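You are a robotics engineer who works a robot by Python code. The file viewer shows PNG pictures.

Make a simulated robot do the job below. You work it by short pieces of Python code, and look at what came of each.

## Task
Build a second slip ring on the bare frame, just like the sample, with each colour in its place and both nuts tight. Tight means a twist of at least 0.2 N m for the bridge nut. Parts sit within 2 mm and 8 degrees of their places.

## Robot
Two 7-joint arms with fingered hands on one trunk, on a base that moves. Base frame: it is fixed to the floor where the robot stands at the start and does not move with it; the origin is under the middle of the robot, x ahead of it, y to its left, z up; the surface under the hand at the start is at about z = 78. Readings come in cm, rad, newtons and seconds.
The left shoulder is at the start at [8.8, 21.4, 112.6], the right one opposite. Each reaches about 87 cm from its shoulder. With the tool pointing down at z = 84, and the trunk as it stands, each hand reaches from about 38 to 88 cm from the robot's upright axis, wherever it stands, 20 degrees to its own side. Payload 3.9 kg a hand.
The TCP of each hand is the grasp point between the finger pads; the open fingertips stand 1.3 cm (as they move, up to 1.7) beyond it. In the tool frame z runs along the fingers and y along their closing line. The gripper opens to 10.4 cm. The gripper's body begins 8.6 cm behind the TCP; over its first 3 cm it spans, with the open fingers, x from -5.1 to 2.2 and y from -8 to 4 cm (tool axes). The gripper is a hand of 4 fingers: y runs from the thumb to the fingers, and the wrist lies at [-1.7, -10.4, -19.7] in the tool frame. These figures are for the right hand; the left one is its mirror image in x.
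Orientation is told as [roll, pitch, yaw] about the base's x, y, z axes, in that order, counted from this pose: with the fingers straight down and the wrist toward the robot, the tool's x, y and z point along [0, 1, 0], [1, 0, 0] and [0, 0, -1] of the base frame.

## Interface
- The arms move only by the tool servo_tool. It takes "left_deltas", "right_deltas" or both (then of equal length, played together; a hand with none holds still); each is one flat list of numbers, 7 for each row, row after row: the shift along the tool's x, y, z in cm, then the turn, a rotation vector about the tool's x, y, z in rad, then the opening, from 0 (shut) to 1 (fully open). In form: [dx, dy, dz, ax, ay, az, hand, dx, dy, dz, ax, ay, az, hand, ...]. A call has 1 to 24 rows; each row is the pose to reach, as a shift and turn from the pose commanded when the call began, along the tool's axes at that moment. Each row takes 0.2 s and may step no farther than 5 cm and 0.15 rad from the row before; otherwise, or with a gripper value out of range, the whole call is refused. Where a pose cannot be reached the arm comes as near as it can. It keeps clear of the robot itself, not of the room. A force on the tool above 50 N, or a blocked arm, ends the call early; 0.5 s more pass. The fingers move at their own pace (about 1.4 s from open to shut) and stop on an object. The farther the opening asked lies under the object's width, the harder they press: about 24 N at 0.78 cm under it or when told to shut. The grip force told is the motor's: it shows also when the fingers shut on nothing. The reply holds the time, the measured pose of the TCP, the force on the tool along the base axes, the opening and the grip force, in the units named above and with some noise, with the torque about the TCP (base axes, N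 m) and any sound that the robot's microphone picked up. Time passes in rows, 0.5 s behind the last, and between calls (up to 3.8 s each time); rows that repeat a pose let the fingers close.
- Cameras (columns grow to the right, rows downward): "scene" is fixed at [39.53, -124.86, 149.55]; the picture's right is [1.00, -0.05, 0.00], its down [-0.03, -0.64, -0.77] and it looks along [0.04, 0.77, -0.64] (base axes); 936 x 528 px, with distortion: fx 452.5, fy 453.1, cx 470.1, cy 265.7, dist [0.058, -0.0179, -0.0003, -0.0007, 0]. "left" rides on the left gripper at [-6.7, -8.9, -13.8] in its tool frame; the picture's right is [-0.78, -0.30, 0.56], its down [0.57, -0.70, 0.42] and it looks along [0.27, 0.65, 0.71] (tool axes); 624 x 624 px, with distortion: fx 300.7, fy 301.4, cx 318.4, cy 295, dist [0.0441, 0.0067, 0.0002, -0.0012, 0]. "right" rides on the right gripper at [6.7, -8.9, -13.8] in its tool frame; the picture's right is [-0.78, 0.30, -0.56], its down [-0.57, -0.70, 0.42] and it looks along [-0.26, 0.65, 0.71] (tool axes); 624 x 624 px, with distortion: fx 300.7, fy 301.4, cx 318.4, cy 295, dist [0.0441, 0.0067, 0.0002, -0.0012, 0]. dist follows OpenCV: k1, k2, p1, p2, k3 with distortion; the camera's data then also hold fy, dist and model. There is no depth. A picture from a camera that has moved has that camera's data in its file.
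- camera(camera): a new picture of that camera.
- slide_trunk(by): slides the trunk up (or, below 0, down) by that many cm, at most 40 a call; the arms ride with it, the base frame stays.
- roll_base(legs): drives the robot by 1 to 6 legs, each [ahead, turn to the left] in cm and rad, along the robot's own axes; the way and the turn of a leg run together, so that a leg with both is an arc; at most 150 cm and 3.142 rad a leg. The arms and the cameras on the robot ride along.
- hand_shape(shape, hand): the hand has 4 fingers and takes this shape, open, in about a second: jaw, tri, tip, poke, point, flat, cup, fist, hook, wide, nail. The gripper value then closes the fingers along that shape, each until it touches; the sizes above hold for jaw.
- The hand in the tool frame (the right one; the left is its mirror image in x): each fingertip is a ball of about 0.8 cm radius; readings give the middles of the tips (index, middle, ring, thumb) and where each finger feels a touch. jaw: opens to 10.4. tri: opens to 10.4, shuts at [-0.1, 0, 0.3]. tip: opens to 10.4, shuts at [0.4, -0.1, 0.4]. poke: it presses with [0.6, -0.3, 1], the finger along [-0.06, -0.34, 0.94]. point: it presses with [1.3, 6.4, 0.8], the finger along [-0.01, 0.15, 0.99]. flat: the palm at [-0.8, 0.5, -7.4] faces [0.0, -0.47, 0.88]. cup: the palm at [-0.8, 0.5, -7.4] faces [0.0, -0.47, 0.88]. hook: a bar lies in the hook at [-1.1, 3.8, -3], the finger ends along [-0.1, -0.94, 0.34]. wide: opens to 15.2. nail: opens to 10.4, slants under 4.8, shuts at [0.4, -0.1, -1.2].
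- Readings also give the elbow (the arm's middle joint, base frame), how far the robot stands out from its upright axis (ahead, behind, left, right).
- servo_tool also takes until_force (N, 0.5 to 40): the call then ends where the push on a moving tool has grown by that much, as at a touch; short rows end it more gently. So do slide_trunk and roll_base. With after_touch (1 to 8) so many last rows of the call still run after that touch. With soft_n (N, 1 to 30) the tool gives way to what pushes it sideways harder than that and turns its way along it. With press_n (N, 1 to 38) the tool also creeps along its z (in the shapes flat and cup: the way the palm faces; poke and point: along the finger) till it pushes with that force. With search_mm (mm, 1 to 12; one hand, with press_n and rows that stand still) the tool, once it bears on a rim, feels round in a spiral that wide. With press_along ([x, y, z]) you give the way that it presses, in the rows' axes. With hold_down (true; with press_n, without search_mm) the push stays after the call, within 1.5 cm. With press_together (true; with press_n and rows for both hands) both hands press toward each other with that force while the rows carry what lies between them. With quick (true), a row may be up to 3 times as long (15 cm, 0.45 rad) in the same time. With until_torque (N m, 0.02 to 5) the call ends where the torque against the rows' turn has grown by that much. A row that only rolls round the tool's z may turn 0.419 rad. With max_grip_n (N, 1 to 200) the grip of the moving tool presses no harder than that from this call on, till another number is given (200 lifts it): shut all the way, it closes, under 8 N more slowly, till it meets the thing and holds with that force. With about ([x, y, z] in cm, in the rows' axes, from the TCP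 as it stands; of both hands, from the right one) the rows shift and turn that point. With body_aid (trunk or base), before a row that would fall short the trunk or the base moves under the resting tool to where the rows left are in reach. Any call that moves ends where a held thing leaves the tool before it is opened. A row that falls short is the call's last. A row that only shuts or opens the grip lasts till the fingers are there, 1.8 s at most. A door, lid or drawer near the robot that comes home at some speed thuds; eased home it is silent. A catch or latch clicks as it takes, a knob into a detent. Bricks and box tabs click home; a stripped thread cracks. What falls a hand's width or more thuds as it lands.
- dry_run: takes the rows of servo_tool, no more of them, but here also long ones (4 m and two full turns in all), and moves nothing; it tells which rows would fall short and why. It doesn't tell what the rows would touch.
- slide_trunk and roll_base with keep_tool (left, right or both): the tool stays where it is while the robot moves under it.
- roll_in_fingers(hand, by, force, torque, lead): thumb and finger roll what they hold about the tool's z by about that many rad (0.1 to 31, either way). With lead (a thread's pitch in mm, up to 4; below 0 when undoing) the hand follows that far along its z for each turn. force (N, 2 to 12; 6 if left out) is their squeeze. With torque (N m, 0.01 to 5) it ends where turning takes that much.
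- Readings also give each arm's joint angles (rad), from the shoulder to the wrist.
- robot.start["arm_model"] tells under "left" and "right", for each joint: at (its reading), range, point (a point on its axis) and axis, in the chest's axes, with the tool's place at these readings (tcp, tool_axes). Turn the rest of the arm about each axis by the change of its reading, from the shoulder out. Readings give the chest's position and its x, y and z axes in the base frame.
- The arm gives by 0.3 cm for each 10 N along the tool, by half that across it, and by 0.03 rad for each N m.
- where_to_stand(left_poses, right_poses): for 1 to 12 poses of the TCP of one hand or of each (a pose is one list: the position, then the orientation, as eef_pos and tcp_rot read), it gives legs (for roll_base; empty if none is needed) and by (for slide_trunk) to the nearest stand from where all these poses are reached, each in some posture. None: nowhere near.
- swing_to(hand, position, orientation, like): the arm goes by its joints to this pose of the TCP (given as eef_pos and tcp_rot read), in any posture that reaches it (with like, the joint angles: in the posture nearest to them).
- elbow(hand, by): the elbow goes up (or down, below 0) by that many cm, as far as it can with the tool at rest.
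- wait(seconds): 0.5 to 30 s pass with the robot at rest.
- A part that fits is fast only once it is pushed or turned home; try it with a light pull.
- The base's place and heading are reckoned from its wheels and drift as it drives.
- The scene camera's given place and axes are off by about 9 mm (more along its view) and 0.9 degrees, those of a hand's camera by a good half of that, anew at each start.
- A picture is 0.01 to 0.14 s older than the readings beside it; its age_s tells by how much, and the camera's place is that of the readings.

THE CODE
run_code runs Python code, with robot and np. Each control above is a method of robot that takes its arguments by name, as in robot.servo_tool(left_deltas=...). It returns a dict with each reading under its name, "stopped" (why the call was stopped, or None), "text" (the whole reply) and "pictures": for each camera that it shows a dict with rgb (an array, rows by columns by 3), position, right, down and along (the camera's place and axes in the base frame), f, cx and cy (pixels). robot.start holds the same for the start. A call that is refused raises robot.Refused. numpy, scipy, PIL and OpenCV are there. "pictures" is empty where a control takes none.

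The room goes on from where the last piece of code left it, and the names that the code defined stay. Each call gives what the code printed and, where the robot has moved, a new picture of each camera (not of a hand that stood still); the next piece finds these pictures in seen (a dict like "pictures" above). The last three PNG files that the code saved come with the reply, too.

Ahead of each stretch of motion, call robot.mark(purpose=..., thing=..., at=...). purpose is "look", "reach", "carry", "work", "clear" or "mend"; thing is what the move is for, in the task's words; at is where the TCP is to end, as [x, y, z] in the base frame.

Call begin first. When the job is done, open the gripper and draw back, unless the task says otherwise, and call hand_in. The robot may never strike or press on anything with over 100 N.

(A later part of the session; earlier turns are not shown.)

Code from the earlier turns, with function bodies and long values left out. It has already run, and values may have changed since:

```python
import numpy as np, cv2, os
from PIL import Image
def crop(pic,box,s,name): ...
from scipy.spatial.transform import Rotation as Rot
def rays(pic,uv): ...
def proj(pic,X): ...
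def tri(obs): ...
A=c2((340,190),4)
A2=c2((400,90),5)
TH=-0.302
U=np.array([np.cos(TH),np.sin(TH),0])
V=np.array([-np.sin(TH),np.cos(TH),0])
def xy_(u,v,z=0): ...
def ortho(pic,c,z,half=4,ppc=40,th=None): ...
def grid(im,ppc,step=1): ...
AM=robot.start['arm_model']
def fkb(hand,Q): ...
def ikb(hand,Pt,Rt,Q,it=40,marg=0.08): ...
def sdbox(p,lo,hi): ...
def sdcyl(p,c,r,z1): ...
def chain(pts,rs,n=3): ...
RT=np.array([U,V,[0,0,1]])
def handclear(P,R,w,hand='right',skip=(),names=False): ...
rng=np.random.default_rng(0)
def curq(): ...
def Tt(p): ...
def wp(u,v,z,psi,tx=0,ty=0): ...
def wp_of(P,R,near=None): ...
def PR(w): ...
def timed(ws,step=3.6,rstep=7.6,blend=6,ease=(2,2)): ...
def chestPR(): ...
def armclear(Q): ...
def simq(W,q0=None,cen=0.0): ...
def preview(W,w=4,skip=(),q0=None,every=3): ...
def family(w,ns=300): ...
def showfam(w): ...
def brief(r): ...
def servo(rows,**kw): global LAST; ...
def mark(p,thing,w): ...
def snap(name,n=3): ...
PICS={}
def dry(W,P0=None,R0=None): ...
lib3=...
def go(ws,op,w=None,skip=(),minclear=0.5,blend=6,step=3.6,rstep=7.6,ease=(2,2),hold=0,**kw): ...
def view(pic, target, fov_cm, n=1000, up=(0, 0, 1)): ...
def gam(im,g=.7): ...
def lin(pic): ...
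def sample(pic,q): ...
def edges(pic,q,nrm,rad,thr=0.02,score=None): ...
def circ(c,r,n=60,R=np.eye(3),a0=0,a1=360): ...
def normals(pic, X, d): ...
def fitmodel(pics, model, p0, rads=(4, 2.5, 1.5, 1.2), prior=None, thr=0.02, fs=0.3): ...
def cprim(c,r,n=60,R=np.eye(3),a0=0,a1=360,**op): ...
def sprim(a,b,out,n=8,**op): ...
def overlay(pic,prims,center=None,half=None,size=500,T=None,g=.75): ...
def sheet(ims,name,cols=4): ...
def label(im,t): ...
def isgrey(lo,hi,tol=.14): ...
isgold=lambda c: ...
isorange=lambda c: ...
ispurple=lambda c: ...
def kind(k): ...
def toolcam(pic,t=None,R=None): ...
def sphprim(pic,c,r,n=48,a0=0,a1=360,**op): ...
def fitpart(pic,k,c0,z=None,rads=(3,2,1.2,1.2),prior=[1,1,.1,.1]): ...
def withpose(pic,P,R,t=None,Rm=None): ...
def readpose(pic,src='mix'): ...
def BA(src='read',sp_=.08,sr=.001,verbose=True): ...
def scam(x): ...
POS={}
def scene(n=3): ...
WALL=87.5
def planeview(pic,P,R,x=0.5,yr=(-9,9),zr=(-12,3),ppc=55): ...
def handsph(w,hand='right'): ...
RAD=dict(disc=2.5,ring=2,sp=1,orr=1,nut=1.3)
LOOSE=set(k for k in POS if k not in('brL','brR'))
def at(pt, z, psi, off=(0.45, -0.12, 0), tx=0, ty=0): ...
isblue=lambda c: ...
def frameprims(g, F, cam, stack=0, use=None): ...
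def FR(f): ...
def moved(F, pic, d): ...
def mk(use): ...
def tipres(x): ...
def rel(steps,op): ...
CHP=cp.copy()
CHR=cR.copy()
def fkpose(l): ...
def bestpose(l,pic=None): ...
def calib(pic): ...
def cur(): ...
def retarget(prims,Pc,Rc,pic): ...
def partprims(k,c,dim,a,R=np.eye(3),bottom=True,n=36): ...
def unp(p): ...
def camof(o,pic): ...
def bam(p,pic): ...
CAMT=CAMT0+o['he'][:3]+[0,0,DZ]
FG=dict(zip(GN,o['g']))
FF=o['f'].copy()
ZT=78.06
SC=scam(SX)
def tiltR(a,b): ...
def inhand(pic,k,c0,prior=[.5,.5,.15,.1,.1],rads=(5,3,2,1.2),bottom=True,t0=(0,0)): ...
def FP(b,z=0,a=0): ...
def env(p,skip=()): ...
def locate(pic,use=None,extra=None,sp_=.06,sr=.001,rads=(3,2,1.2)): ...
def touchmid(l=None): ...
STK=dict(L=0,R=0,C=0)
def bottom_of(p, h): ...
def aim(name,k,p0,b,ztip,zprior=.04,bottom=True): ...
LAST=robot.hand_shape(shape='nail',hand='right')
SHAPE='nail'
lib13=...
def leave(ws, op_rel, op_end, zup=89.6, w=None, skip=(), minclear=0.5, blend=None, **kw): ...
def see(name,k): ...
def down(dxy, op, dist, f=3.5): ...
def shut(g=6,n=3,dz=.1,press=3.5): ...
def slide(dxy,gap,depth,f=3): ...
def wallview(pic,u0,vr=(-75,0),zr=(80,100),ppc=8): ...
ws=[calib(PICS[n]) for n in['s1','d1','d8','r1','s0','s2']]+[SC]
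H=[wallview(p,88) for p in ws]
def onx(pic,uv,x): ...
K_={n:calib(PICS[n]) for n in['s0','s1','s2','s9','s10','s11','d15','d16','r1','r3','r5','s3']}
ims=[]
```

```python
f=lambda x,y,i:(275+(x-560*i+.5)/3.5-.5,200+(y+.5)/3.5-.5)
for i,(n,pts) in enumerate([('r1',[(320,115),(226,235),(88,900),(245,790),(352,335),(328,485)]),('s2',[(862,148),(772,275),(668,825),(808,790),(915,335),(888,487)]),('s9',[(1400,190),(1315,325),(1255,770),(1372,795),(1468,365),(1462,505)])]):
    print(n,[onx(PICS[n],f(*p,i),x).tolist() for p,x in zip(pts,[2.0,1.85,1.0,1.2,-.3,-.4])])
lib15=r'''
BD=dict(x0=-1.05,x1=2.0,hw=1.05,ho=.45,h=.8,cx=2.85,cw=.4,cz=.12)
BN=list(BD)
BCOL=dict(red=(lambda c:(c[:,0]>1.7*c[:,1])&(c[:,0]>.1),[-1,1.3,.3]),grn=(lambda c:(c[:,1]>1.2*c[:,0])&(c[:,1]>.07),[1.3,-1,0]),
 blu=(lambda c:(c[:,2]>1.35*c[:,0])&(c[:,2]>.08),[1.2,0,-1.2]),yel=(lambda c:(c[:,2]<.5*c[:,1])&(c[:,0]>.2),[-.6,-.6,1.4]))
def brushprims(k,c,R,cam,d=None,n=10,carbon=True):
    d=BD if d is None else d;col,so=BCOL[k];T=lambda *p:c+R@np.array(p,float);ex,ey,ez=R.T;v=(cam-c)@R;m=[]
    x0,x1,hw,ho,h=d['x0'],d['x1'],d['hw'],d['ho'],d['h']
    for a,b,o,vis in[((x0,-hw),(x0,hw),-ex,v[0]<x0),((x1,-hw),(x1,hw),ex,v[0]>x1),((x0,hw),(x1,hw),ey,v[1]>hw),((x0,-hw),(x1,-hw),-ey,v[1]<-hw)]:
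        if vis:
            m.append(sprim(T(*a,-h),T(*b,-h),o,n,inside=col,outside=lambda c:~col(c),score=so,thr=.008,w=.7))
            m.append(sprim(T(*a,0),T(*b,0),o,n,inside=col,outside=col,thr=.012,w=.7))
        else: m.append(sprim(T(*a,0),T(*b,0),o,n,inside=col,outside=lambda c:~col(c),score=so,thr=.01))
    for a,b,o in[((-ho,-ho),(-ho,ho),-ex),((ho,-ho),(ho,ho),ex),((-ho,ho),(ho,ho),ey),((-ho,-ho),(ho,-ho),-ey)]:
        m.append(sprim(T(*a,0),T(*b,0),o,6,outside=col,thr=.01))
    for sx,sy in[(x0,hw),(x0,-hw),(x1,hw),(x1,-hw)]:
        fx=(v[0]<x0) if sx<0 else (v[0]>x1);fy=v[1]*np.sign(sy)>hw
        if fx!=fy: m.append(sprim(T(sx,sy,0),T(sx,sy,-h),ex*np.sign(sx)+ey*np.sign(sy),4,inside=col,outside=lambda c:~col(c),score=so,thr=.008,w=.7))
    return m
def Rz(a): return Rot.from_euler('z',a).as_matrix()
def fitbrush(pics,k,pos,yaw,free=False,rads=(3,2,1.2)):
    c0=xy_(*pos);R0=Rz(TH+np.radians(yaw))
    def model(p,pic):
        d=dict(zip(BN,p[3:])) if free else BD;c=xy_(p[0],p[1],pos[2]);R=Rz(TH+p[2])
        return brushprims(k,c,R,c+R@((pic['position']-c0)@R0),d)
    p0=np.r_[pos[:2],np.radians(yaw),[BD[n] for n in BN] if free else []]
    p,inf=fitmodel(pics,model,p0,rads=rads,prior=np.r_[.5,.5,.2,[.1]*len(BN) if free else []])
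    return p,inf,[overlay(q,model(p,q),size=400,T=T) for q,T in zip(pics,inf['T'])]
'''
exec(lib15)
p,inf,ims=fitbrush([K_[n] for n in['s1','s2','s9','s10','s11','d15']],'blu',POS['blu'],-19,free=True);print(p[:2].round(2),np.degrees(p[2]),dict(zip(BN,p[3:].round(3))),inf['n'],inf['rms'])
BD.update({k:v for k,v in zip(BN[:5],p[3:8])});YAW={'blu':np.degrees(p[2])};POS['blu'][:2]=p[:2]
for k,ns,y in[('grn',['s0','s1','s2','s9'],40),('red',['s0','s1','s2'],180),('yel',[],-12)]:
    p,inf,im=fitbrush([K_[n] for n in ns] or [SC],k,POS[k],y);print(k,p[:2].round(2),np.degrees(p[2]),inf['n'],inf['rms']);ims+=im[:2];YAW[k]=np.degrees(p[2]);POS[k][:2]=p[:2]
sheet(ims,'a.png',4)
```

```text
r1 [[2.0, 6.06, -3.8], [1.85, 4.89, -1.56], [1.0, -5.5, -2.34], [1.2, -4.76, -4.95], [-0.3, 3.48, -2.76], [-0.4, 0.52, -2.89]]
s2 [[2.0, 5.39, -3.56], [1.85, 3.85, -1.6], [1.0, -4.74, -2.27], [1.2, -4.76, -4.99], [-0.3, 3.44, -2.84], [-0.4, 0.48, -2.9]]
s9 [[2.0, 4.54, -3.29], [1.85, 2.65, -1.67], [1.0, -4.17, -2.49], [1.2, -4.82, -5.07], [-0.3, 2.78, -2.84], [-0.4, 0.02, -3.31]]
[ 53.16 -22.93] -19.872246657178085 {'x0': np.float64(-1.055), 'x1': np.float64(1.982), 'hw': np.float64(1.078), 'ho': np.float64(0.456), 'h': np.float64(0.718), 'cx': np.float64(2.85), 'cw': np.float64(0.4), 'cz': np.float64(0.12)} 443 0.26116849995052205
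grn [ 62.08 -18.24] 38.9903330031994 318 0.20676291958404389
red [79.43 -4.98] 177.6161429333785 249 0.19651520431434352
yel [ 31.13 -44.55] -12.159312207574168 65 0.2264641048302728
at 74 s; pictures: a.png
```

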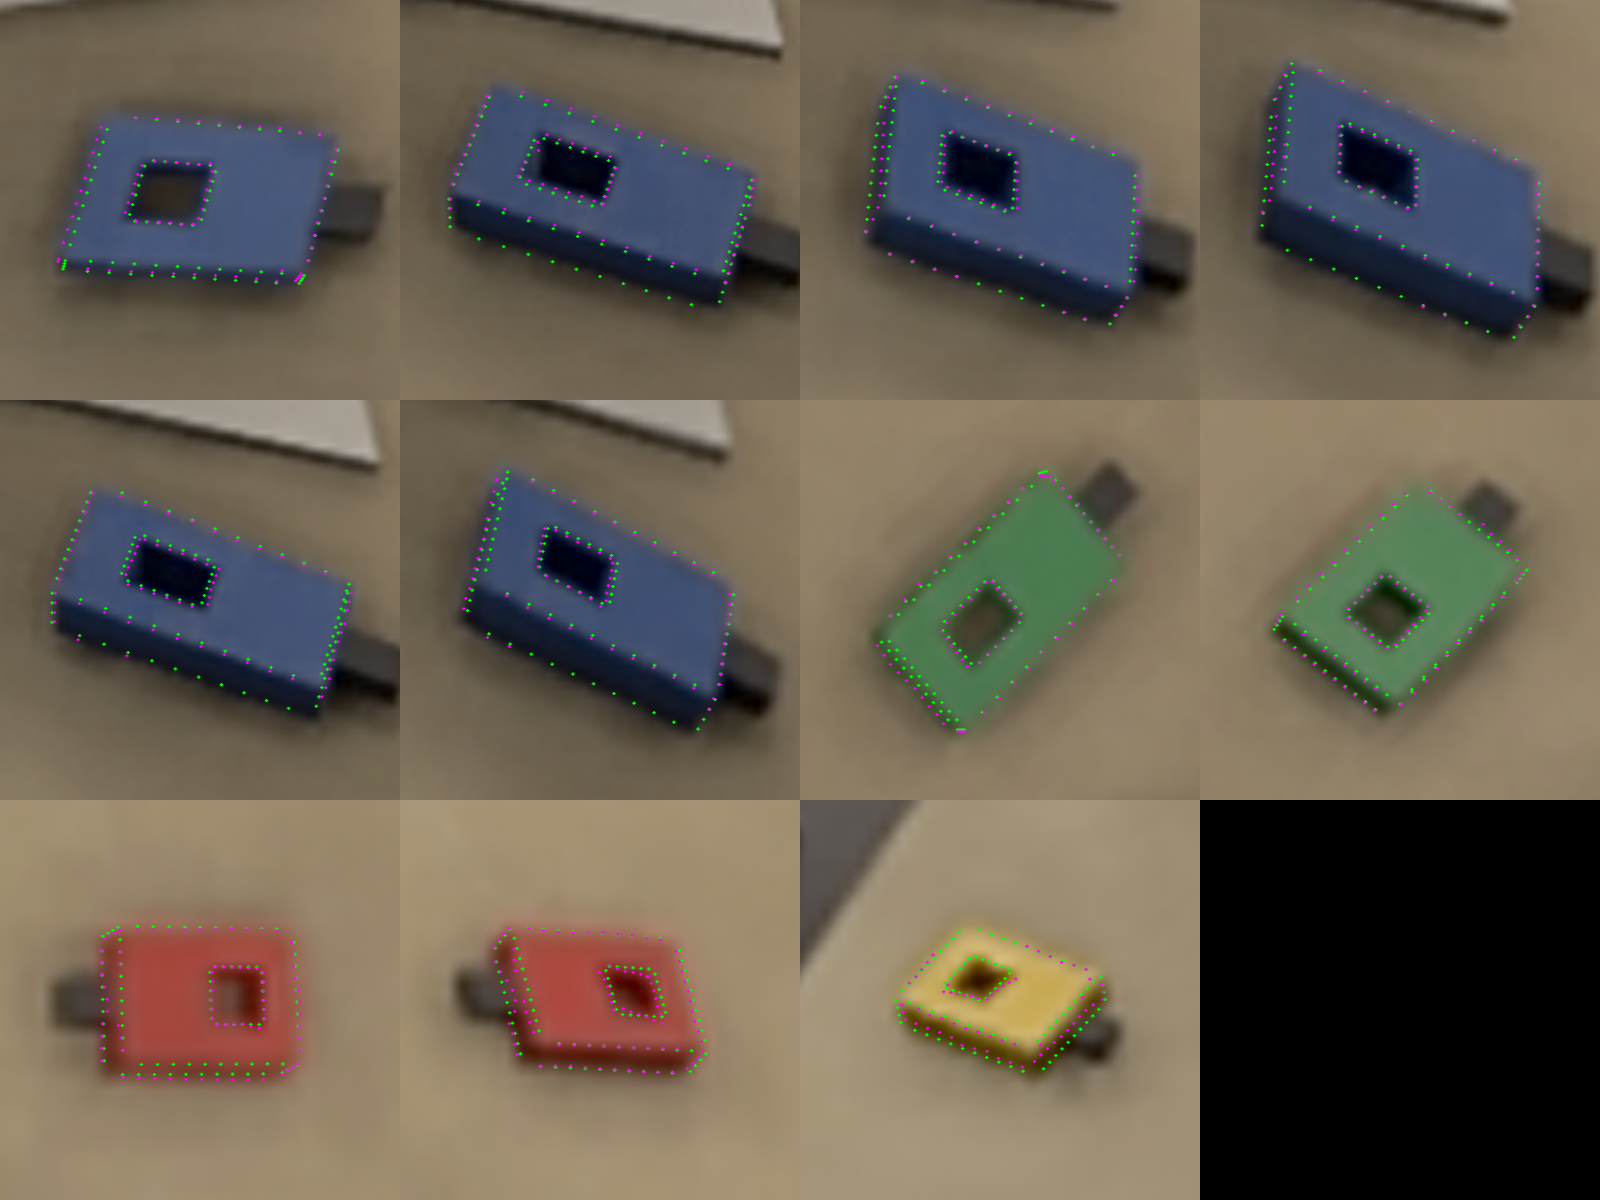

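```python
lib16=r'''
def handsph(w,hand='right'):
    h=w/2+.8;f=w/10.4
    if SHAPE=='nail':
        k=np.clip((7-w)/2.2,0,1);zt=.2-1.45*k;ww=min(w,5.5)
        s=chain([(0.05,-h,zt),(0.1,-max(3.6+.39*ww,h+.5),-2.3),(0.1,-4.8,-5),(0,-3.4,-9.5)],[.85,1.1,1.3,1.9])
        s+=chain([(.95,h,zt),(1.05,max(1.75+.66*ww,h+.3),-1.6),(1.15,4+.44*ww,-3.6),(1.2,2.8,-8.3)],[.75,.9,1.0,1.3])
    else:
        s=chain([(0,-h,.3),(0,-2.0-2.9*f,-2.2),(0,-3-1.2*f,-5),(0,-3.4,-9.5)],[.9,1.1,1.3,1.9])
        s+=chain([(1.2*(.6+.4*f),h,.4),(1.2,1.8+4.0*f,-1.6),(1.2,3.2+2.2*f,-4.1),(1.2,2.8,-8.3)],[.85,.9,1.0,1.3],2)
    s+=chain([(-1.1,-.33,-4.6),(-1.1,.5,-2.9),(-1.1,3.45,-2.8),(-1.1,2.8,-8.3)],[.75,.85,.95,1.3],2)
    s+=chain([(-3,-.7,-5.4),(-3.2,.2,-3.6),(-3.45,3.2,-3.5),(-3.6,2.5,-8.6)],[.75,.85,.95,1.3],2)
    for x in(0.3,-3.0): s+=chain([(x,1.6,-9.3),(x,-3,-12.3),(x*.3-1.2,-6.5,-15)],[2,2.2,3.3])
    s+=[np.array([-1.7,-7.5,-15.8,4.0]),np.array([-1.7,-10.4,-19.7,5.0]),np.array([6.9,-9.0,-14.2,1.5]),np.array([8.3,-9.4,-14.4,1.3]),np.array([4,-9,-14.5,1.1])]
    return np.array(s)
def armsph(pts,axs):
    S=pts[:,1];E=pts[:,3];W=pts[:,5];F0=pts[:,4];a=axs[:,4]
    Wf=F0+a*np.einsum('ni,ni->n',W-F0,a)[:,None]
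    L=[S+(E-S)*t for t in(0,.25,.5,.75,1)]+[F0+(Wf-F0)*t for t in(-.25,-.1,.05,.2,.35,.5,.65,.8,1)]+[W]+[S+(E-S)*t for t in(.62,.87)]
    return np.stack(L,1),np.array([6.5,6,5.5,5.5,6,5,5,4.6,4.3,4.3,4.3,4.3,4.3,5,5,5.5,5.5])
def env(p,skip=()):
    o={}
    o['table']=np.minimum(sdbox(p,(27.8,-77,60),(90,85,ZT)),sdbox(p,(-100,-150,60),(90,-74.5,ZT)))
    o['wall']=WALL+0.0138*(p[...,1]+75)-p[...,0]
    a=np.array([14.6,27.4]);L=np.linalg.norm(a);a=a/L
    s=(p[...,0]-37.6)*a[0]+(p[...,2]-ZT)*a[1];n=(p[...,0]-37.6)*a[1]-(p[...,2]-ZT)*a[0]
    o['sign']=sdbox(np.stack([s,p[...,1],n],-1),(0,-19.9,-.3),(L,22.8,.3))
    o['signbase']=sdbox(p,(37.6,-19.6,77),(56.5,22.8,78.45))
    o['strut']=np.maximum(sdbox(p,(37.6,-11.8,78),(55.6,15,100)),np.maximum(-n,(p[...,0]-55.6)*0.96+(p[...,2]-ZT)*0.27))
    o['sample']=np.minimum(np.minimum(sdbox(p,(66.2,-37.0,78),(69,-23.9,88.65)),sdcyl(p,(67.6,-30.5),2.5,86.4)),sdbox(p,(63.3,-38.6,77),(72,-22.4,79.05)))
    o['card']=sdbox(p,(72.0,-36.5,78),(72.4,-24.6,94.7))
    o['printer']=sdbox(p,(33.5,-70.7,77),(50.3,-56.8,86.5))
    o['tray']=sdbox(p,(59.3,3.3,77),(79.8,25,80.2))
    o['plate']=sdbox(p,(45.6,-53.3,77),(54.1,-37.2,79.05))
    o['frame']=np.minimum(np.minimum(sdcyl(p,FP(5),.56,87),sdcyl(p,FP(-5),.56,87)),np.minimum(np.minimum(sdcyl(p,FP(5),.3,88.6),sdcyl(p,FP(-5),.3,88.6)),sdcyl(p,FP(0),.6,87.7)))
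    o['stack']=np.minimum(sdcyl(p,FP(0),2.5,79.1+STK['C']),np.minimum(sdcyl(p,FP(5),1.5,79.1+STK['L']),sdcyl(p,FP(-5),1.5,79.1+STK['R'])))
    for k in LOOSE:
        if k in skip: continue
        c=POS[k]
        if k=='bridge': o[k]=sdbox(p,(c[0]-1.35,c[1]-6.6,77),(c[0]+1.35,c[1]+6.6,78.9))
        elif k in YAW:
            y=np.radians(YAW[k]);d=p-c;q=np.stack([d[...,0]*np.cos(y)+d[...,1]*np.sin(y),-d[...,0]*np.sin(y)+d[...,1]*np.cos(y),d[...,2]],-1)
            o[k]=sdbox(q,(-1.1,-1.1,-2),(2.8,1.1,0))
        else: o[k]=sdcyl(p,c,RAD[kind(k)],c[2])
    for k in skip:o.pop(k,None)
    return o
def famlow(w,zc=None,ns=400,neg=True):
    c,Rc=CHP.copy(),CHR;c[2]=zc or LAST['chest position'][2];P,R=PR(w);rg=np.array(AM['right']['range'])
    Q=np.array([-.3,.7,.5,1.2,1,-1.2,-.8])+rng.normal(size=(ns,7))*[.7,.6,1,.3,.8,.3,1]
    Q,ok,pts,axs=ikb('right',np.tile((P-c)@Rc,(ns,1)),np.tile(Rc.T@R,(ns,1,1)),np.clip(Q,rg[:,0]+.1,rg[:,1]-.1),50,.05)
    ok&=Q[:,5]<0
    if not ok.any(): print('   z',c[2],'none');return
    Q=Q[ok];a,r=armsph(pts[ok],axs[ok]);t=(a@Rc.T+c)@RT.T;o=env(t);ks=list(o);M=np.array([(o[k]-r).min(1) for k in ks])
    keep=[]
    for i in np.argsort(t[:,4,2]):
        if all(np.linalg.norm(t[i,4]-t[j,4])>5 for j in keep): keep.append(i)
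    for i in keep: print('   z',c[2],'elb',t[i,4].round(0),'clear',M[:,i].min().round(1),ks[M[:,i].argmin()],Q[i].round(2))
'''
exec(lib16);WALL=88.4
def brushgrip(k,flip=False,s=.35):
    y=np.radians(YAW[k]);pt=POS[k][:2]+s*np.array([np.cos(y),np.sin(y)])
    return pt
w=at(brushgrip('red'),77.55,177.6-90-14,(.42,-.15,0));print(w,handclear(*PR(w),3.2,skip=['table','red'],names=True))
for zc in[124.7,119,114,109]: famlow(w,zc)
```

```text
[79.5282099  -4.93575521 77.55       73.6         0.          0.        ] (np.float64(1.9), 'tray')
   z 124.7 elb [ 45. -25. 104.] clear -1.9 sign [ 0.46  0.51  0.52  0.87  0.71 -1.12 -0.96]
   z 124.7 elb [ 47. -30. 106.] clear 2.0 sign [ 0.36  0.7   0.13  0.92  1.07 -0.98 -0.8 ]
   z 124.7 elb [ 45. -20. 106.] clear -4.0 sign [ 0.64  0.39  0.95  0.79  0.33 -1.19 -1.15]
   z 124.7 elb [ 50. -32. 109.] clear 4.7 sign [ 0.35  0.92 -0.27  0.95  1.42 -0.8  -0.71]
   z 124.7 elb [ 46. -16. 110.] clear -3.5 sign [ 0.89  0.38  1.52  0.67 -0.18 -1.17 -1.39]
   z 124.7 elb [ 52. -32. 114.] clear 6.0 wall [ 0.49  1.11 -0.76  0.95  1.85 -0.61 -0.74]
   z 124.7 elb [ 54. -30. 118.] clear 6.0 wall [ 0.77  1.19 -1.31  0.89  2.4  -0.5  -0.95]
   z 124.7 elb [ 53. -21. 120.] clear 4.9 wall [ 1.17  0.95 -2.51  0.56 -2.46 -0.66 -1.54]
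   z 119.0 elb [ 45. -25.  98.] clear -1.1 sign [ 0.45  0.48  0.58  1.08  0.64 -1.28 -0.87]
   z 119.0 elb [ 46. -30.  99.] clear 2.9 sign [ 0.33  0.65  0.3   1.12  0.9  -1.16 -0.73]
   z 119.0 elb [ 44. -20.  99.] clear -4.3 sign [ 0.61  0.36  0.89  1.03  0.34 -1.36 -1.04]
   z 119.0 elb [ 48. -34. 102.] clear 5.1 card [ 0.27  0.85  0.03  1.14  1.16 -1.01 -0.62]
   z 119.0 elb [ 44. -15. 103.] clear -4.7 sign [ 0.85  0.29  1.31  0.95 -0.05 -1.36 -1.27]
   z 119.0 elb [ 50. -36. 106.] clear 5.0 card [ 0.29  1.05 -0.27  1.16  1.43 -0.84 -0.55]
   z 119.0 elb [ 46. -12. 109.] clear -3.5 sign [ 1.11  0.36  1.82  0.85 -0.53 -1.27 -1.49]
   z 119.0 elb [ 52. -36. 110.] clear 5.9 card [ 0.41  1.24 -0.64  1.17  1.73 -0.66 -0.55]
   z 119.0 elb [ 48. -13. 114.] clear 1.9 sign [ 1.3   0.52  2.33  0.77 -1.02 -1.1  -1.64]
   z 119.0 elb [ 54. -34. 115.] clear 6.0 wall [ 0.7   1.36 -1.15  1.15  2.12 -0.51 -0.68]
   z 119.0 elb [ 54. -24. 121.] clear 5.5 wall [ 1.36  1.16 -2.4   0.86 -2.77 -0.56 -1.44]
   z 114.0 elb [ 45. -25.  93.] clear -0.9 sign [ 0.46  0.48  0.6   1.2   0.61 -1.41 -0.81]
   z 114.0 elb [ 46. -30.  94.] clear 3.8 sign [ 0.34  0.64  0.38  1.24  0.85 -1.3  -0.67]
   z 114.0 elb [ 44. -20.  94.] clear -4.1 sign [ 0.61  0.36  0.86  1.16  0.34 -1.48 -0.97]
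   z 114.0 elb [ 48. -34.  96.] clear 4.2 frame [ 0.26  0.83  0.16  1.26  1.08 -1.16 -0.56]
   z 114.0 elb [ 43. -15.  97.] clear -3.6 sign [ 0.8   0.29  1.14  1.11  0.06 -1.49 -1.15]
   z 114.0 elb [ 50. -37. 100.] clear 3.8 card [ 0.24  1.04 -0.09  1.28  1.32 -0.98 -0.48]
   z 114.0 elb [ 44. -12. 101.] clear -5.2 strut [ 1.02  0.28  1.49  1.04 -0.28 -1.45 -1.34]
   z 114.0 elb [ 52. -38. 105.] clear 4.2 card [ 0.29  1.23 -0.37  1.29  1.56 -0.81 -0.45]
   z 114.0 elb [ 45. -10. 106.] clear -4.2 sign [ 1.22  0.34  1.85  0.97 -0.63 -1.35 -1.51]
   z 114.0 elb [ 53. -37. 110.] clear 5.5 card [ 0.48  1.4  -0.77  1.29  1.84 -0.64 -0.48]
   z 114.0 elb [ 48. -11. 112.] clear 0.2 sign [ 1.41  0.49  2.27  0.9  -1.04 -1.18 -1.64]
   z 114.0 elb [ 54. -34. 116.] clear 6.0 wall [ 1.    1.49 -1.51  1.25  2.32 -0.49 -0.7 ]
   z 109.0 elb [ 45. -25.  89.] clear -0.8 sign [ 0.48  0.51  0.6   1.29  0.61 -1.51 -0.74]
   z 109.0 elb [ 44. -20.  90.] clear -5.9 sign [ 0.63  0.39  0.82  1.25  0.36 -1.58 -0.9 ]
   z 109.0 elb [ 47. -30.  90.] clear 3.3 sample [ 0.36  0.67  0.4   1.32  0.84 -1.4  -0.61]
   z 109.0 elb [ 49. -34.  92.] clear 1.2 frame [ 0.27  0.85  0.22  1.34  1.06 -1.26 -0.5 ]
   z 109.0 elb [ 44. -15.  92.] clear -5.0 sign [ 0.81  0.3   1.07  1.2   0.08 -1.6  -1.08]
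   z 109.0 elb [ 44. -12.  96.] clear -6.5 strut [ 1.    0.27  1.34  1.15 -0.2  -1.58 -1.25]
   z 109.0 elb [ 50. -37.  96.] clear 2.1 frame [ 0.23  1.06  0.01  1.36  1.29 -1.1  -0.43]
   z 109.0 elb [ 52. -39. 101.] clear 3.1 card [ 0.25  1.26 -0.23  1.37  1.51 -0.92 -0.39]
   z 109.0 elb [ 45.  -9. 102.] clear -5.1 sign [ 1.25  0.31  1.72  1.07 -0.59 -1.47 -1.45]
   z 109.0 elb [ 53. -38. 106.] clear 4.3 card [ 0.4   1.46 -0.59  1.38  1.77 -0.74 -0.41]
   z 109.0 elb [ 54. -37. 111.] clear 5.9 card [ 0.81  1.58 -1.18  1.37  2.08 -0.59 -0.51]
at 74 s; pictures: none, as the robot has not moved
```

```python
STK['C']=1.6
WRED=at(brushgrip('red'),77.55,73.6,(.42,-.15,0))
mark('reach','red brush',WRED)
leave([wp(59,-34,93,58),wp(70,-15,93,70)],.43,.31,skip=['table'],minclear=1.5);snap('b1')
W=timed([wp_of(*cur()),WRED+[-2,-1.5,10,0,0,0],WRED+[0,0,2.4,0,0,0],WRED]);preview(W,3.2,skip=['table','red'],every=2);print(dry(W))
```

```text
rows 15 clear (np.float64(2.7), 'frame') every row is in reach
t 78.7 wp [ 69.74 -14.93  92.94  70.24   0.11  -0.29] F [0.3, -0.3, 0.2] T [0.0, -0.01, -0.01] open 3.16 grip 0.0 stopped None
   q [-0.248, 0.733, 0.478, 1.929, 1.042, -1.309, -0.351] elbow [ 40. -45. 104.] chestz 124.59 tips [[0.87, 2.17, -1.27], [-1.12, -0.27, -4.42], [-2.99, -0.7, -5.32], [0.07, -2.53, -1.29]]
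   extra {"right joints allow a turn about the tool's z of": [4.189, -2.967]}
   arm clear [np.float64(6.821933430074439), 'sign']
0 [ 70.4 -14.2  92.5  70.6   0.1  -0.2] hand 5.6 card arm 6.5 sign self 14.0 elb [ 41. -45. 104.] [-0.2  0.7  0.5  1.9  1.  -1.3 -0.4] 
2 [ 73.7 -10.6  90.2  72.    0.   -0.1] hand 8.2 card arm 5.6 sign self 14.3 elb [ 44. -41. 105.] [-0.1  0.8  0.3  1.7  1.  -1.2 -0.4] 
4 [77.3 -6.8 86.6 73.4  0.  -0. ] hand 6.6 wall arm 4.6 sign self 14.1 elb [ 46. -36. 105.] [ 0.1  0.8  0.2  1.4  1.  -1.2 -0.5] 
6 [79.2 -5.2 80.7 73.6  0.   0. ] hand 3.0 sp2 arm 3.2 sign self 13.5 elb [ 47. -32. 105.] [ 0.3  0.7  0.1  1.1  1.1 -1.  -0.7] 
8 [79.5 -4.9 77.6 73.6  0.   0. ] hand 1.9 tray arm 2.3 sign self 13.1 elb [ 47. -30. 106.] [ 0.4  0.7  0.1  0.9  1.1 -1.  -0.8] 
min hand (np.float64(1.9), 'tray') min arm 2.3 ok True
every row is in reach
at 79 s; pictures: scene, right
```

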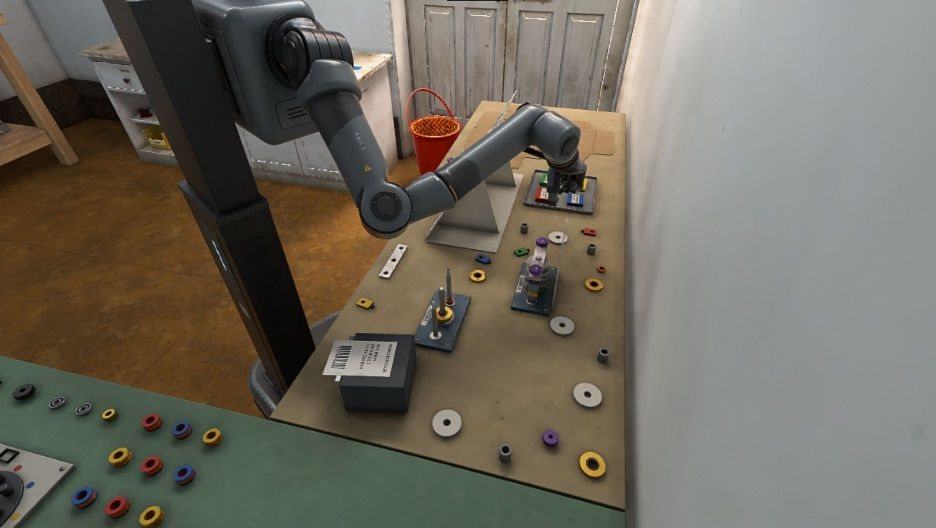

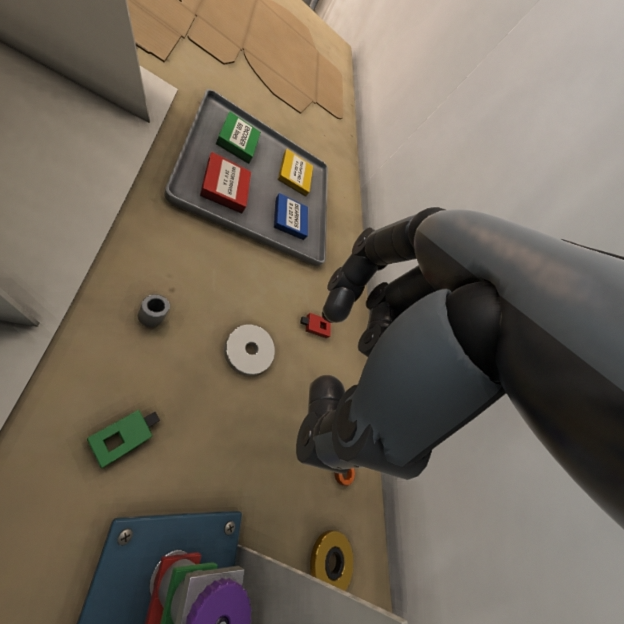

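```python
l0=PICS['r5']['read'];w0=wp_of(*bestpose(l0));up=w0.copy();up[2]=90.6
W0=timed([w0,up,wp(59,-34,93,58),wp(70,-15,93,70)],blend=[1,6])
for cen in[0,.02,.05,.1]:
    Q,ok=simq(W0,l0['right_joint angles'],cen);print(cen,Q[-1].round(2),armclear(Q[-1])[3].round(1))
print(curq(),armclear(curq())[3].round(1))
def raiseq(q,w,dz):
    # null-space walk that lifts the elbow by dz
    c,Rc=chestPR();P,R=PR(w);q=np.array(q,float)[None];z0=armclear(q)[3][0,2]
    for i in range(200):
        Pc,Rr,pts,axs=fkb('right',q);J=np.concatenate([np.cross(axs,Pc[:,None]-pts)/30,axs],2)[0].T;n=np.linalg.svd(J)[2][-1]
        if (armclear(q+.01*n)[3][0,2]-armclear(q)[3][0,2])*dz<0: n=-n
        q,ok,_,_=ikb('right',((P-c)@Rc)[None],(Rc.T@R)[None],q+.02*n,5,.03)
        if abs(armclear(q)[3][0,2]-z0)>=abs(dz):break
    return q[0]
for dz in[3,6,9]:
    q=raiseq(curq(),wp_of(*cur()),dz);Q,ok=simq(W,q,.02);cl,nm,sc,el=armclear(Q);print(dz,q.round(2),Q[-1].round(2),cl.min().round(1),el[-1].round(0))
```

```text
0 [-0.28  0.78  0.46  1.93  1.08 -1.26 -0.32] [[ 40.6 -46.3 105.3]]
0.02 [-0.26  0.76  0.47  1.93  1.06 -1.29 -0.34] [[ 40.4 -45.8 104.7]]
0.05 [-0.24  0.73  0.48  1.92  1.04 -1.32 -0.35] [[ 40.1 -45.1 104.1]]
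0.1 [-0.22  0.69  0.5   1.92  1.01 -1.35 -0.37] [[ 39.8 -44.2 103.3]]
[-0.248  0.733  0.478  1.929  1.042 -1.309 -0.351] [[ 40.2 -45.3 104.2]]
3 [-0.34  0.87  0.43  1.94  1.13 -1.18 -0.28] [ 0.34  0.78 -0.01  0.94  1.19 -0.92 -0.76] 3.2 [ 48. -31. 106.]
6 [-0.41  0.99  0.39  1.94  1.21 -1.07 -0.24] [ 0.34  0.83 -0.11  0.95  1.27 -0.88 -0.73] 3.8 [ 49. -32. 107.]
9 [-0.47  1.1   0.37  1.94  1.27 -0.97 -0.2 ] [ 0.34  0.88 -0.19  0.96  1.35 -0.84 -0.72] 4.4 [ 49. -32. 108.]
at 79 s; pictures: none, as the robot has not moved
```

```python
lib17=r'''
def simcheck(W,q0=None):
    Q,ok=simq(W,q0,.045);cl,nm,sc,el=armclear(Q);i=cl.argmin()
    return round(float(cl[i]),1),nm[i],bool(ok.all()),Q[-1].round(2)
def seebrush(name,k):
    c=calib(snap(name));p,inf,ims=fitbrush([c],k,POS[k],YAW[k],rads=(4,2.5,1.5,1.2))
    print(k,'at',p[:2].round(2),round(np.degrees(p[2]),1),'was',POS[k].round(2),round(YAW[k],1),inf['n'],round(inf['rms'],2))
    Image.fromarray(ims[0]).save('a.png');POS[k][:2]=p[:2];YAW[k]=np.degrees(p[2])
    t=(xy_(*brushgrip(k),POS[k][2])-c['P'])@c['R'];a=c['R'].T@Rz(TH+p[2])[:,0]
    print('grip point in tool',t.round(2),'axis angle',round(np.degrees(np.arctan2(a[1],a[0])),1));return t
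'''
exec(lib17)
c=calib(PICS['b1'])
for k in['red','grn']:
    p,inf,ims=fitbrush([c],k,POS[k],YAW[k]);print(k,p[:2].round(2),np.degrees(p[2]),inf['n'],inf['rms']);POS[k][:2]=p[:2];YAW[k]=np.degrees(p[2])
for k in['disc1','sp1','ring2']:
    X_,r_,inf,im=fitpart(c,k,xy_(*POS[k]));print(k,Tt(X_).round(2),POS[k].round(2),r_.round(2),inf['n'])
WRED=at(brushgrip('red'),77.55,YAW['red']-90-14,(.42,-.15,0))
go([WRED+[-1.2,-1,9,0,0,0],WRED+[0,0,2.5,0,0,0]],.31,skip=['table','red'])
t_=seebrush('b2','red')
```

```text
red [79.27 -5.06] 177.2839559919931 86 0.12949771425553597
grn [ 61.95 -18.28] 39.99057499190684 72 0.2644957633622422
disc1 [70.73 -9.77 78.86] [70.84 -9.74 78.86] [2.49 0.65] 104
sp1 [61.62 -8.54 80.46] [61.71 -8.5  80.46] [0.99 0.62] 84
ring2 [ 80.55 -26.29  78.86] [ 80.77 -26.26  78.86] [1.98 0.99] 72
rows 8 clear (np.float64(2.7), 'sp2') every row is in reach
t 80.9 wp [79.41 -5.07 79.86 72.99  0.    0.11] F [-0.2, -0.1, -0.2] T [-0.02, 0.01, -0.03] open 3.16 grip 0.0 stopped None
   q [0.311, 0.73, 0.133, 1.045, 1.052, -1.021, -0.71] elbow [ 47. -31. 105.] chestz 124.59 tips [[0.87, 2.17, -1.27], [-1.12, -0.27, -4.42], [-2.99, -0.7, -5.32], [0.07, -2.53, -1.29]]
   extra {"right joints allow a turn about the tool's z of": [2.269, -0.349]}
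   arm clear [np.float64(2.940542572085503), 'sign']
red at [79.35 -5.04] 177.4 was [79.27 -5.06 78.86] 177.3 77 0.17
grip point in tool [ 0.39 -0.15  1.1 ] axis angle -14.4
at 81 s; pictures: scene, right, a.png
```

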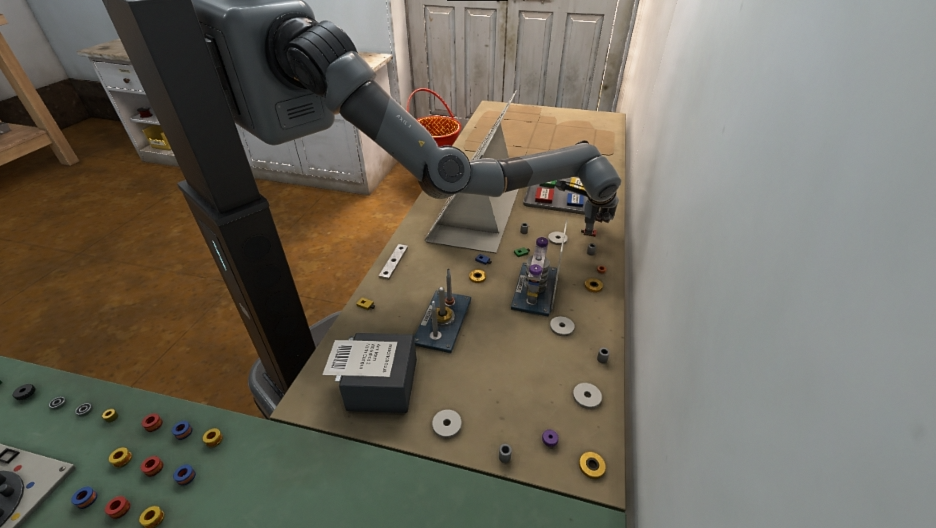

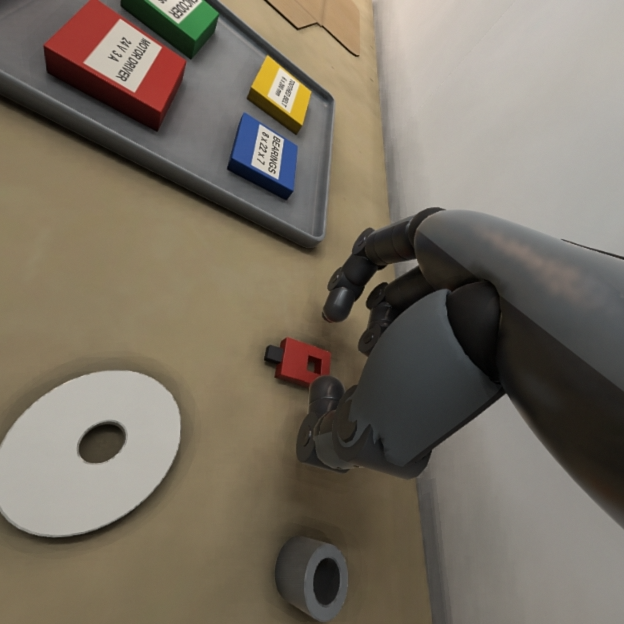

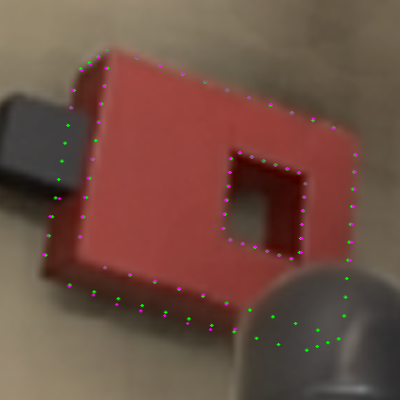

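```python
BD['h']=.79
lib18=r'''
def inhandbrush(pic,k,p0,prior=[.4,.4,.05,.08,.08,.15],rads=(4,2.5,1.5,1.2)):
    tc=toolcam(pic);p0=np.array(p0,float);RR=lambda p:tiltR(p[3],p[4])@Rz(-p[5]);v0=(CAMT-p0[:3])@RR(p0)
    model=lambda p,pic:brushprims(k,p[:3],RR(p),p[:3]+RR(p)@v0,n=14)
    p,inf=fitmodel([tc],model,p0,rads=rads,prior=np.array(prior)/2)
    print('held',p[:3].round(2),np.degrees(p[3:]).round(1),inf['n'],round(inf['rms'],2))
    return p,inf,overlay(tc,model(p,tc),size=600,T=inf['T'][0])
'''
exec(lib18)
down([0,0],.31,2.35)
shut(5);snap('b3')
mark('carry','red brush',wp(50,-40.3,83.5,166))
r=servo(rel([[0,0,-.6],[0,0,-1.2],[0,0,-1.6]],0));snap('b4')
ims=[]
for n in['b3','b4']:
    HP,inf,im=inhandbrush(PICS[n],'red',[.05,-.08,-1.27,0,0,np.radians(-14)],prior=[.4,.4,.1,.08,.08,.15]);ims.append(im)
sheet(ims,'a.png',2)
```

```text
t 83.0 wp [79.43 -5.01 77.52 72.99  0.    0.11] F [0.2, -1.0, 1.7] T [0.0, 0.04, -0.01] open 3.16 grip 0.1 stopped None
   q [0.347, 0.709, 0.117, 0.942, 1.07, -0.972, -0.778] elbow [ 47. -30. 105.] chestz 124.59 tips [[0.87, 2.17, -1.27], [-1.12, -0.27, -4.42], [-2.99, -0.7, -5.32], [0.07, -2.53, -1.29]]
   extra {'right_touch': [[1.32, 1.75, -0.35], None, None, [0.62, -2.02, -0.39]], "right joints allow a turn about the tool's z of": [2.094, -0.175]}
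t 84.1 wp [79.4  -4.95 77.42 72.99 -0.11 -0.  ] F [-0.2, -1.3, 3.8] T [-0.02, -0.01, 0.03] open 2.04 grip 4.9 stopped None
   q [0.347, 0.709, 0.117, 0.941, 1.068, -0.97, -0.78] elbow [ 47. -30. 106.] chestz 124.59 tips [[0.82, 1.53, -1.24], [-1.07, -0.24, -4.73], [-3.01, -0.76, -5.46], [0.14, -1.85, -1.37]]
   extra {'left_mean force': [-0.15, -0.17, -0.05], 'right_mean force': [0.15, -0.54, 3.21], 'right_touch': [[0.7, 1.21, -0.92], None, None, [0.25, -1.28, -1.14]], "right joints allow a turn about the tool's z of": [2.094, -0.175]}
t 85.2 wp [79.42 -5.02 78.91 73.11  0.    0.  ] F [-0.3, -0.3, -0.2] T [0.0, -0.01, -0.02] open 1.84 grip 4.9 stopped None
   q [0.319, 0.719, 0.127, 1.009, 1.058, -1.0, -0.737] elbow [ 47. -31. 105.] chestz 124.63 tips [[0.87, 1.48, -1.22], [-1.1, -0.34, -5.51], [-2.94, -0.56, -6.19], [0.14, -1.85, -1.37]]
   extra {'right_touch': [[0.7, 0.97, -1.14], None, None, [0.34, -1.22, -1.31]], "right joints allow a turn about the tool's z of": [2.269, -0.349]}
held [ 0.06  0.03 -1.29] [  0.1  -1.5 -15.1] 91 0.16
held [ 0.11  0.05 -1.28] [  1.9  -1.4 -14.3] 88 0.17
at 85 s; pictures: scene, right, a.png
```

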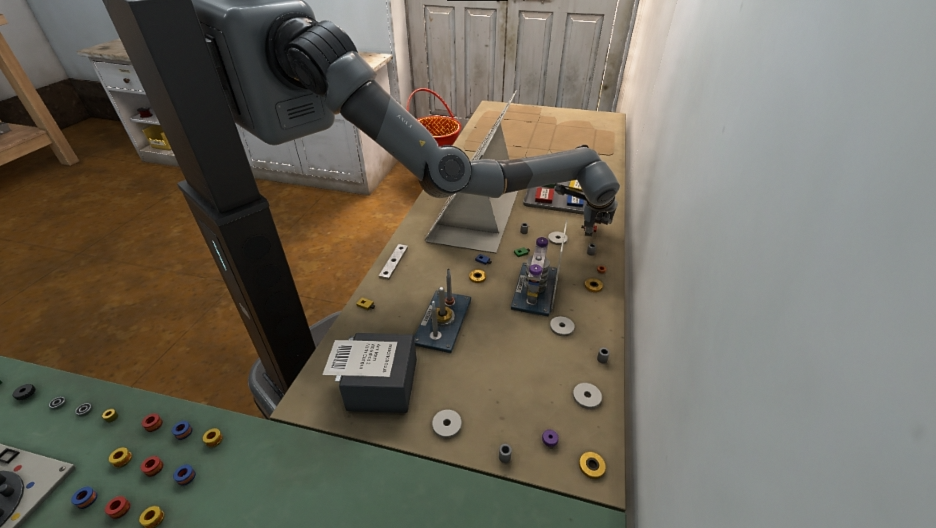

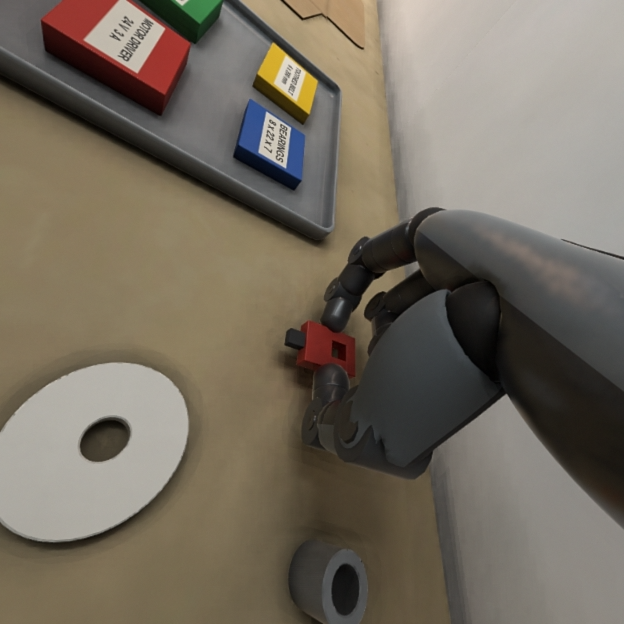

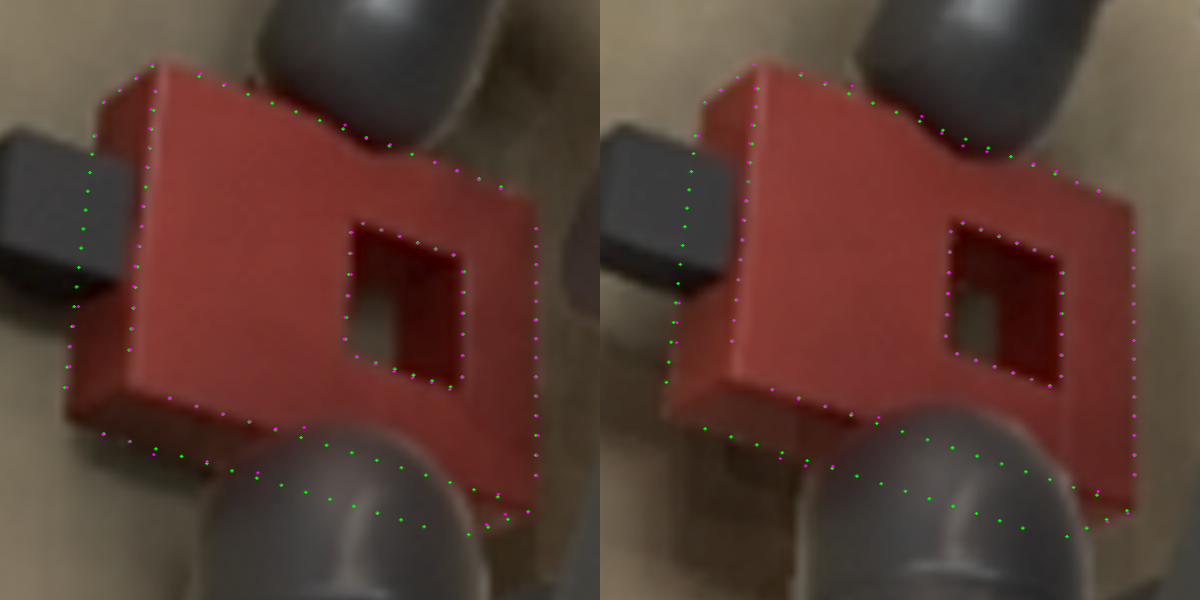

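```python
LOOSE.discard('red')
lib3=lib3.replace("""    print('rows',len(W),'clear',hc,t)
    assert t.startswith('every row') and hc[0]>=minclear""","""    ac=simcheck(W);print('rows',len(W),'clear',hc,t,'arm',ac)
    assert t.startswith('every row') and hc[0]>=minclear and ac[0]>1.5""");exec(lib3)
lib13=lib13.replace("print('rows',len(W),'clear',hc,t)","ac=simcheck(W);print('rows',len(W),'clear',hc,t,'arm',ac);assert ac[0]>1.5");exec(lib13)
psi=270+np.degrees(FF[3])-90+np.degrees(HP[5]);print(psi)
wh=at(FP(5),89.6,psi,bottom_of(HP,.8))
r=go([wp(77,-7,91,76),wp(63,-22,93,105),wp(53,-37,91,152),wh],0,w=2,blend=[8,10,4],skip=['table'],minclear=.8)
assert not r['stopped']
def aimbrush(name,k,p0,b):
    c=locate(snap(name));p,inf,im=inhandbrush(PICS[name],k,p0)
    tip=(xy_(*FP(b,FG['tz']))-c['P'])@c['R'];bt=bottom_of(p,.8)
    ax=c['R']@tiltR(p[3],p[4])@Rz(-p[5])[:,0];want=-np.sign(b)*FR(FF)[1][:,1]
    dy=np.degrees(np.arctan2(np.cross(ax,want)[2],ax@want))
    print('under',bt.round(2),'tip',tip.round(2),'shift',(tip-bt).round(2),'yaw to add',round(dy,1),'touch',LAST.get('right_touch'))
    Image.fromarray(np.hstack([c['ov'](center=(300,360),half=270,size=700),cv2.resize(im,(700,700))])).save('a.png')
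    return tip-bt,p,c,dy
sh,HP,c,dy=aimbrush('b5','red',HP,5)
```

```text
164.89169821197513
rows 19 clear (np.float64(1.5), 'frame') every row is in reach arm (3.1, 'sign', True, array([-0.92,  0.73,  0.72,  2.13,  1.65, -1.92, -2.05]))
t 89.5 wp [ 50.12 -40.15  89.14 165.01  -0.34   0.  ] F [0.5, 0.4, -0.2] T [0.02, 0.04, 0.0] open 1.81 grip 4.8 stopped None
   q [-0.951, 0.775, 0.71, 2.117, 1.686, -1.874, -2.054] elbow [ 30. -58. 114.] chestz 124.58 tips [[0.87, 1.4, -1.15], [-1.1, -0.34, -5.51], [-3.0, -0.47, -6.29], [0.03, -1.93, -1.37]]
   extra {'right_touch': [[0.58, 0.85, -1.09], None, None, [0.14, -1.2, -1.11]], "right joints allow a turn about the tool's z of": [2.094, -1.396]}
   arm clear [np.float64(13.638717513281566), 'card']
locate b5 [-0.07  0.07 -0.  ] [-0.0005 -0.0003 -0.0006] 189 0.2
held [ 0.07 -0.04 -1.27] [ -2.8   1.1 -16.1] 93 0.21
under [ 0.09 -0.   -0.47] tip [0.22 0.04 0.49] shift [0.13 0.04 0.96] yaw to add -1.8 touch [[0.58, 0.85, -1.09], None, None, [0.14, -1.2, -1.11]]
at 89 s; pictures: scene, right, a.png
```

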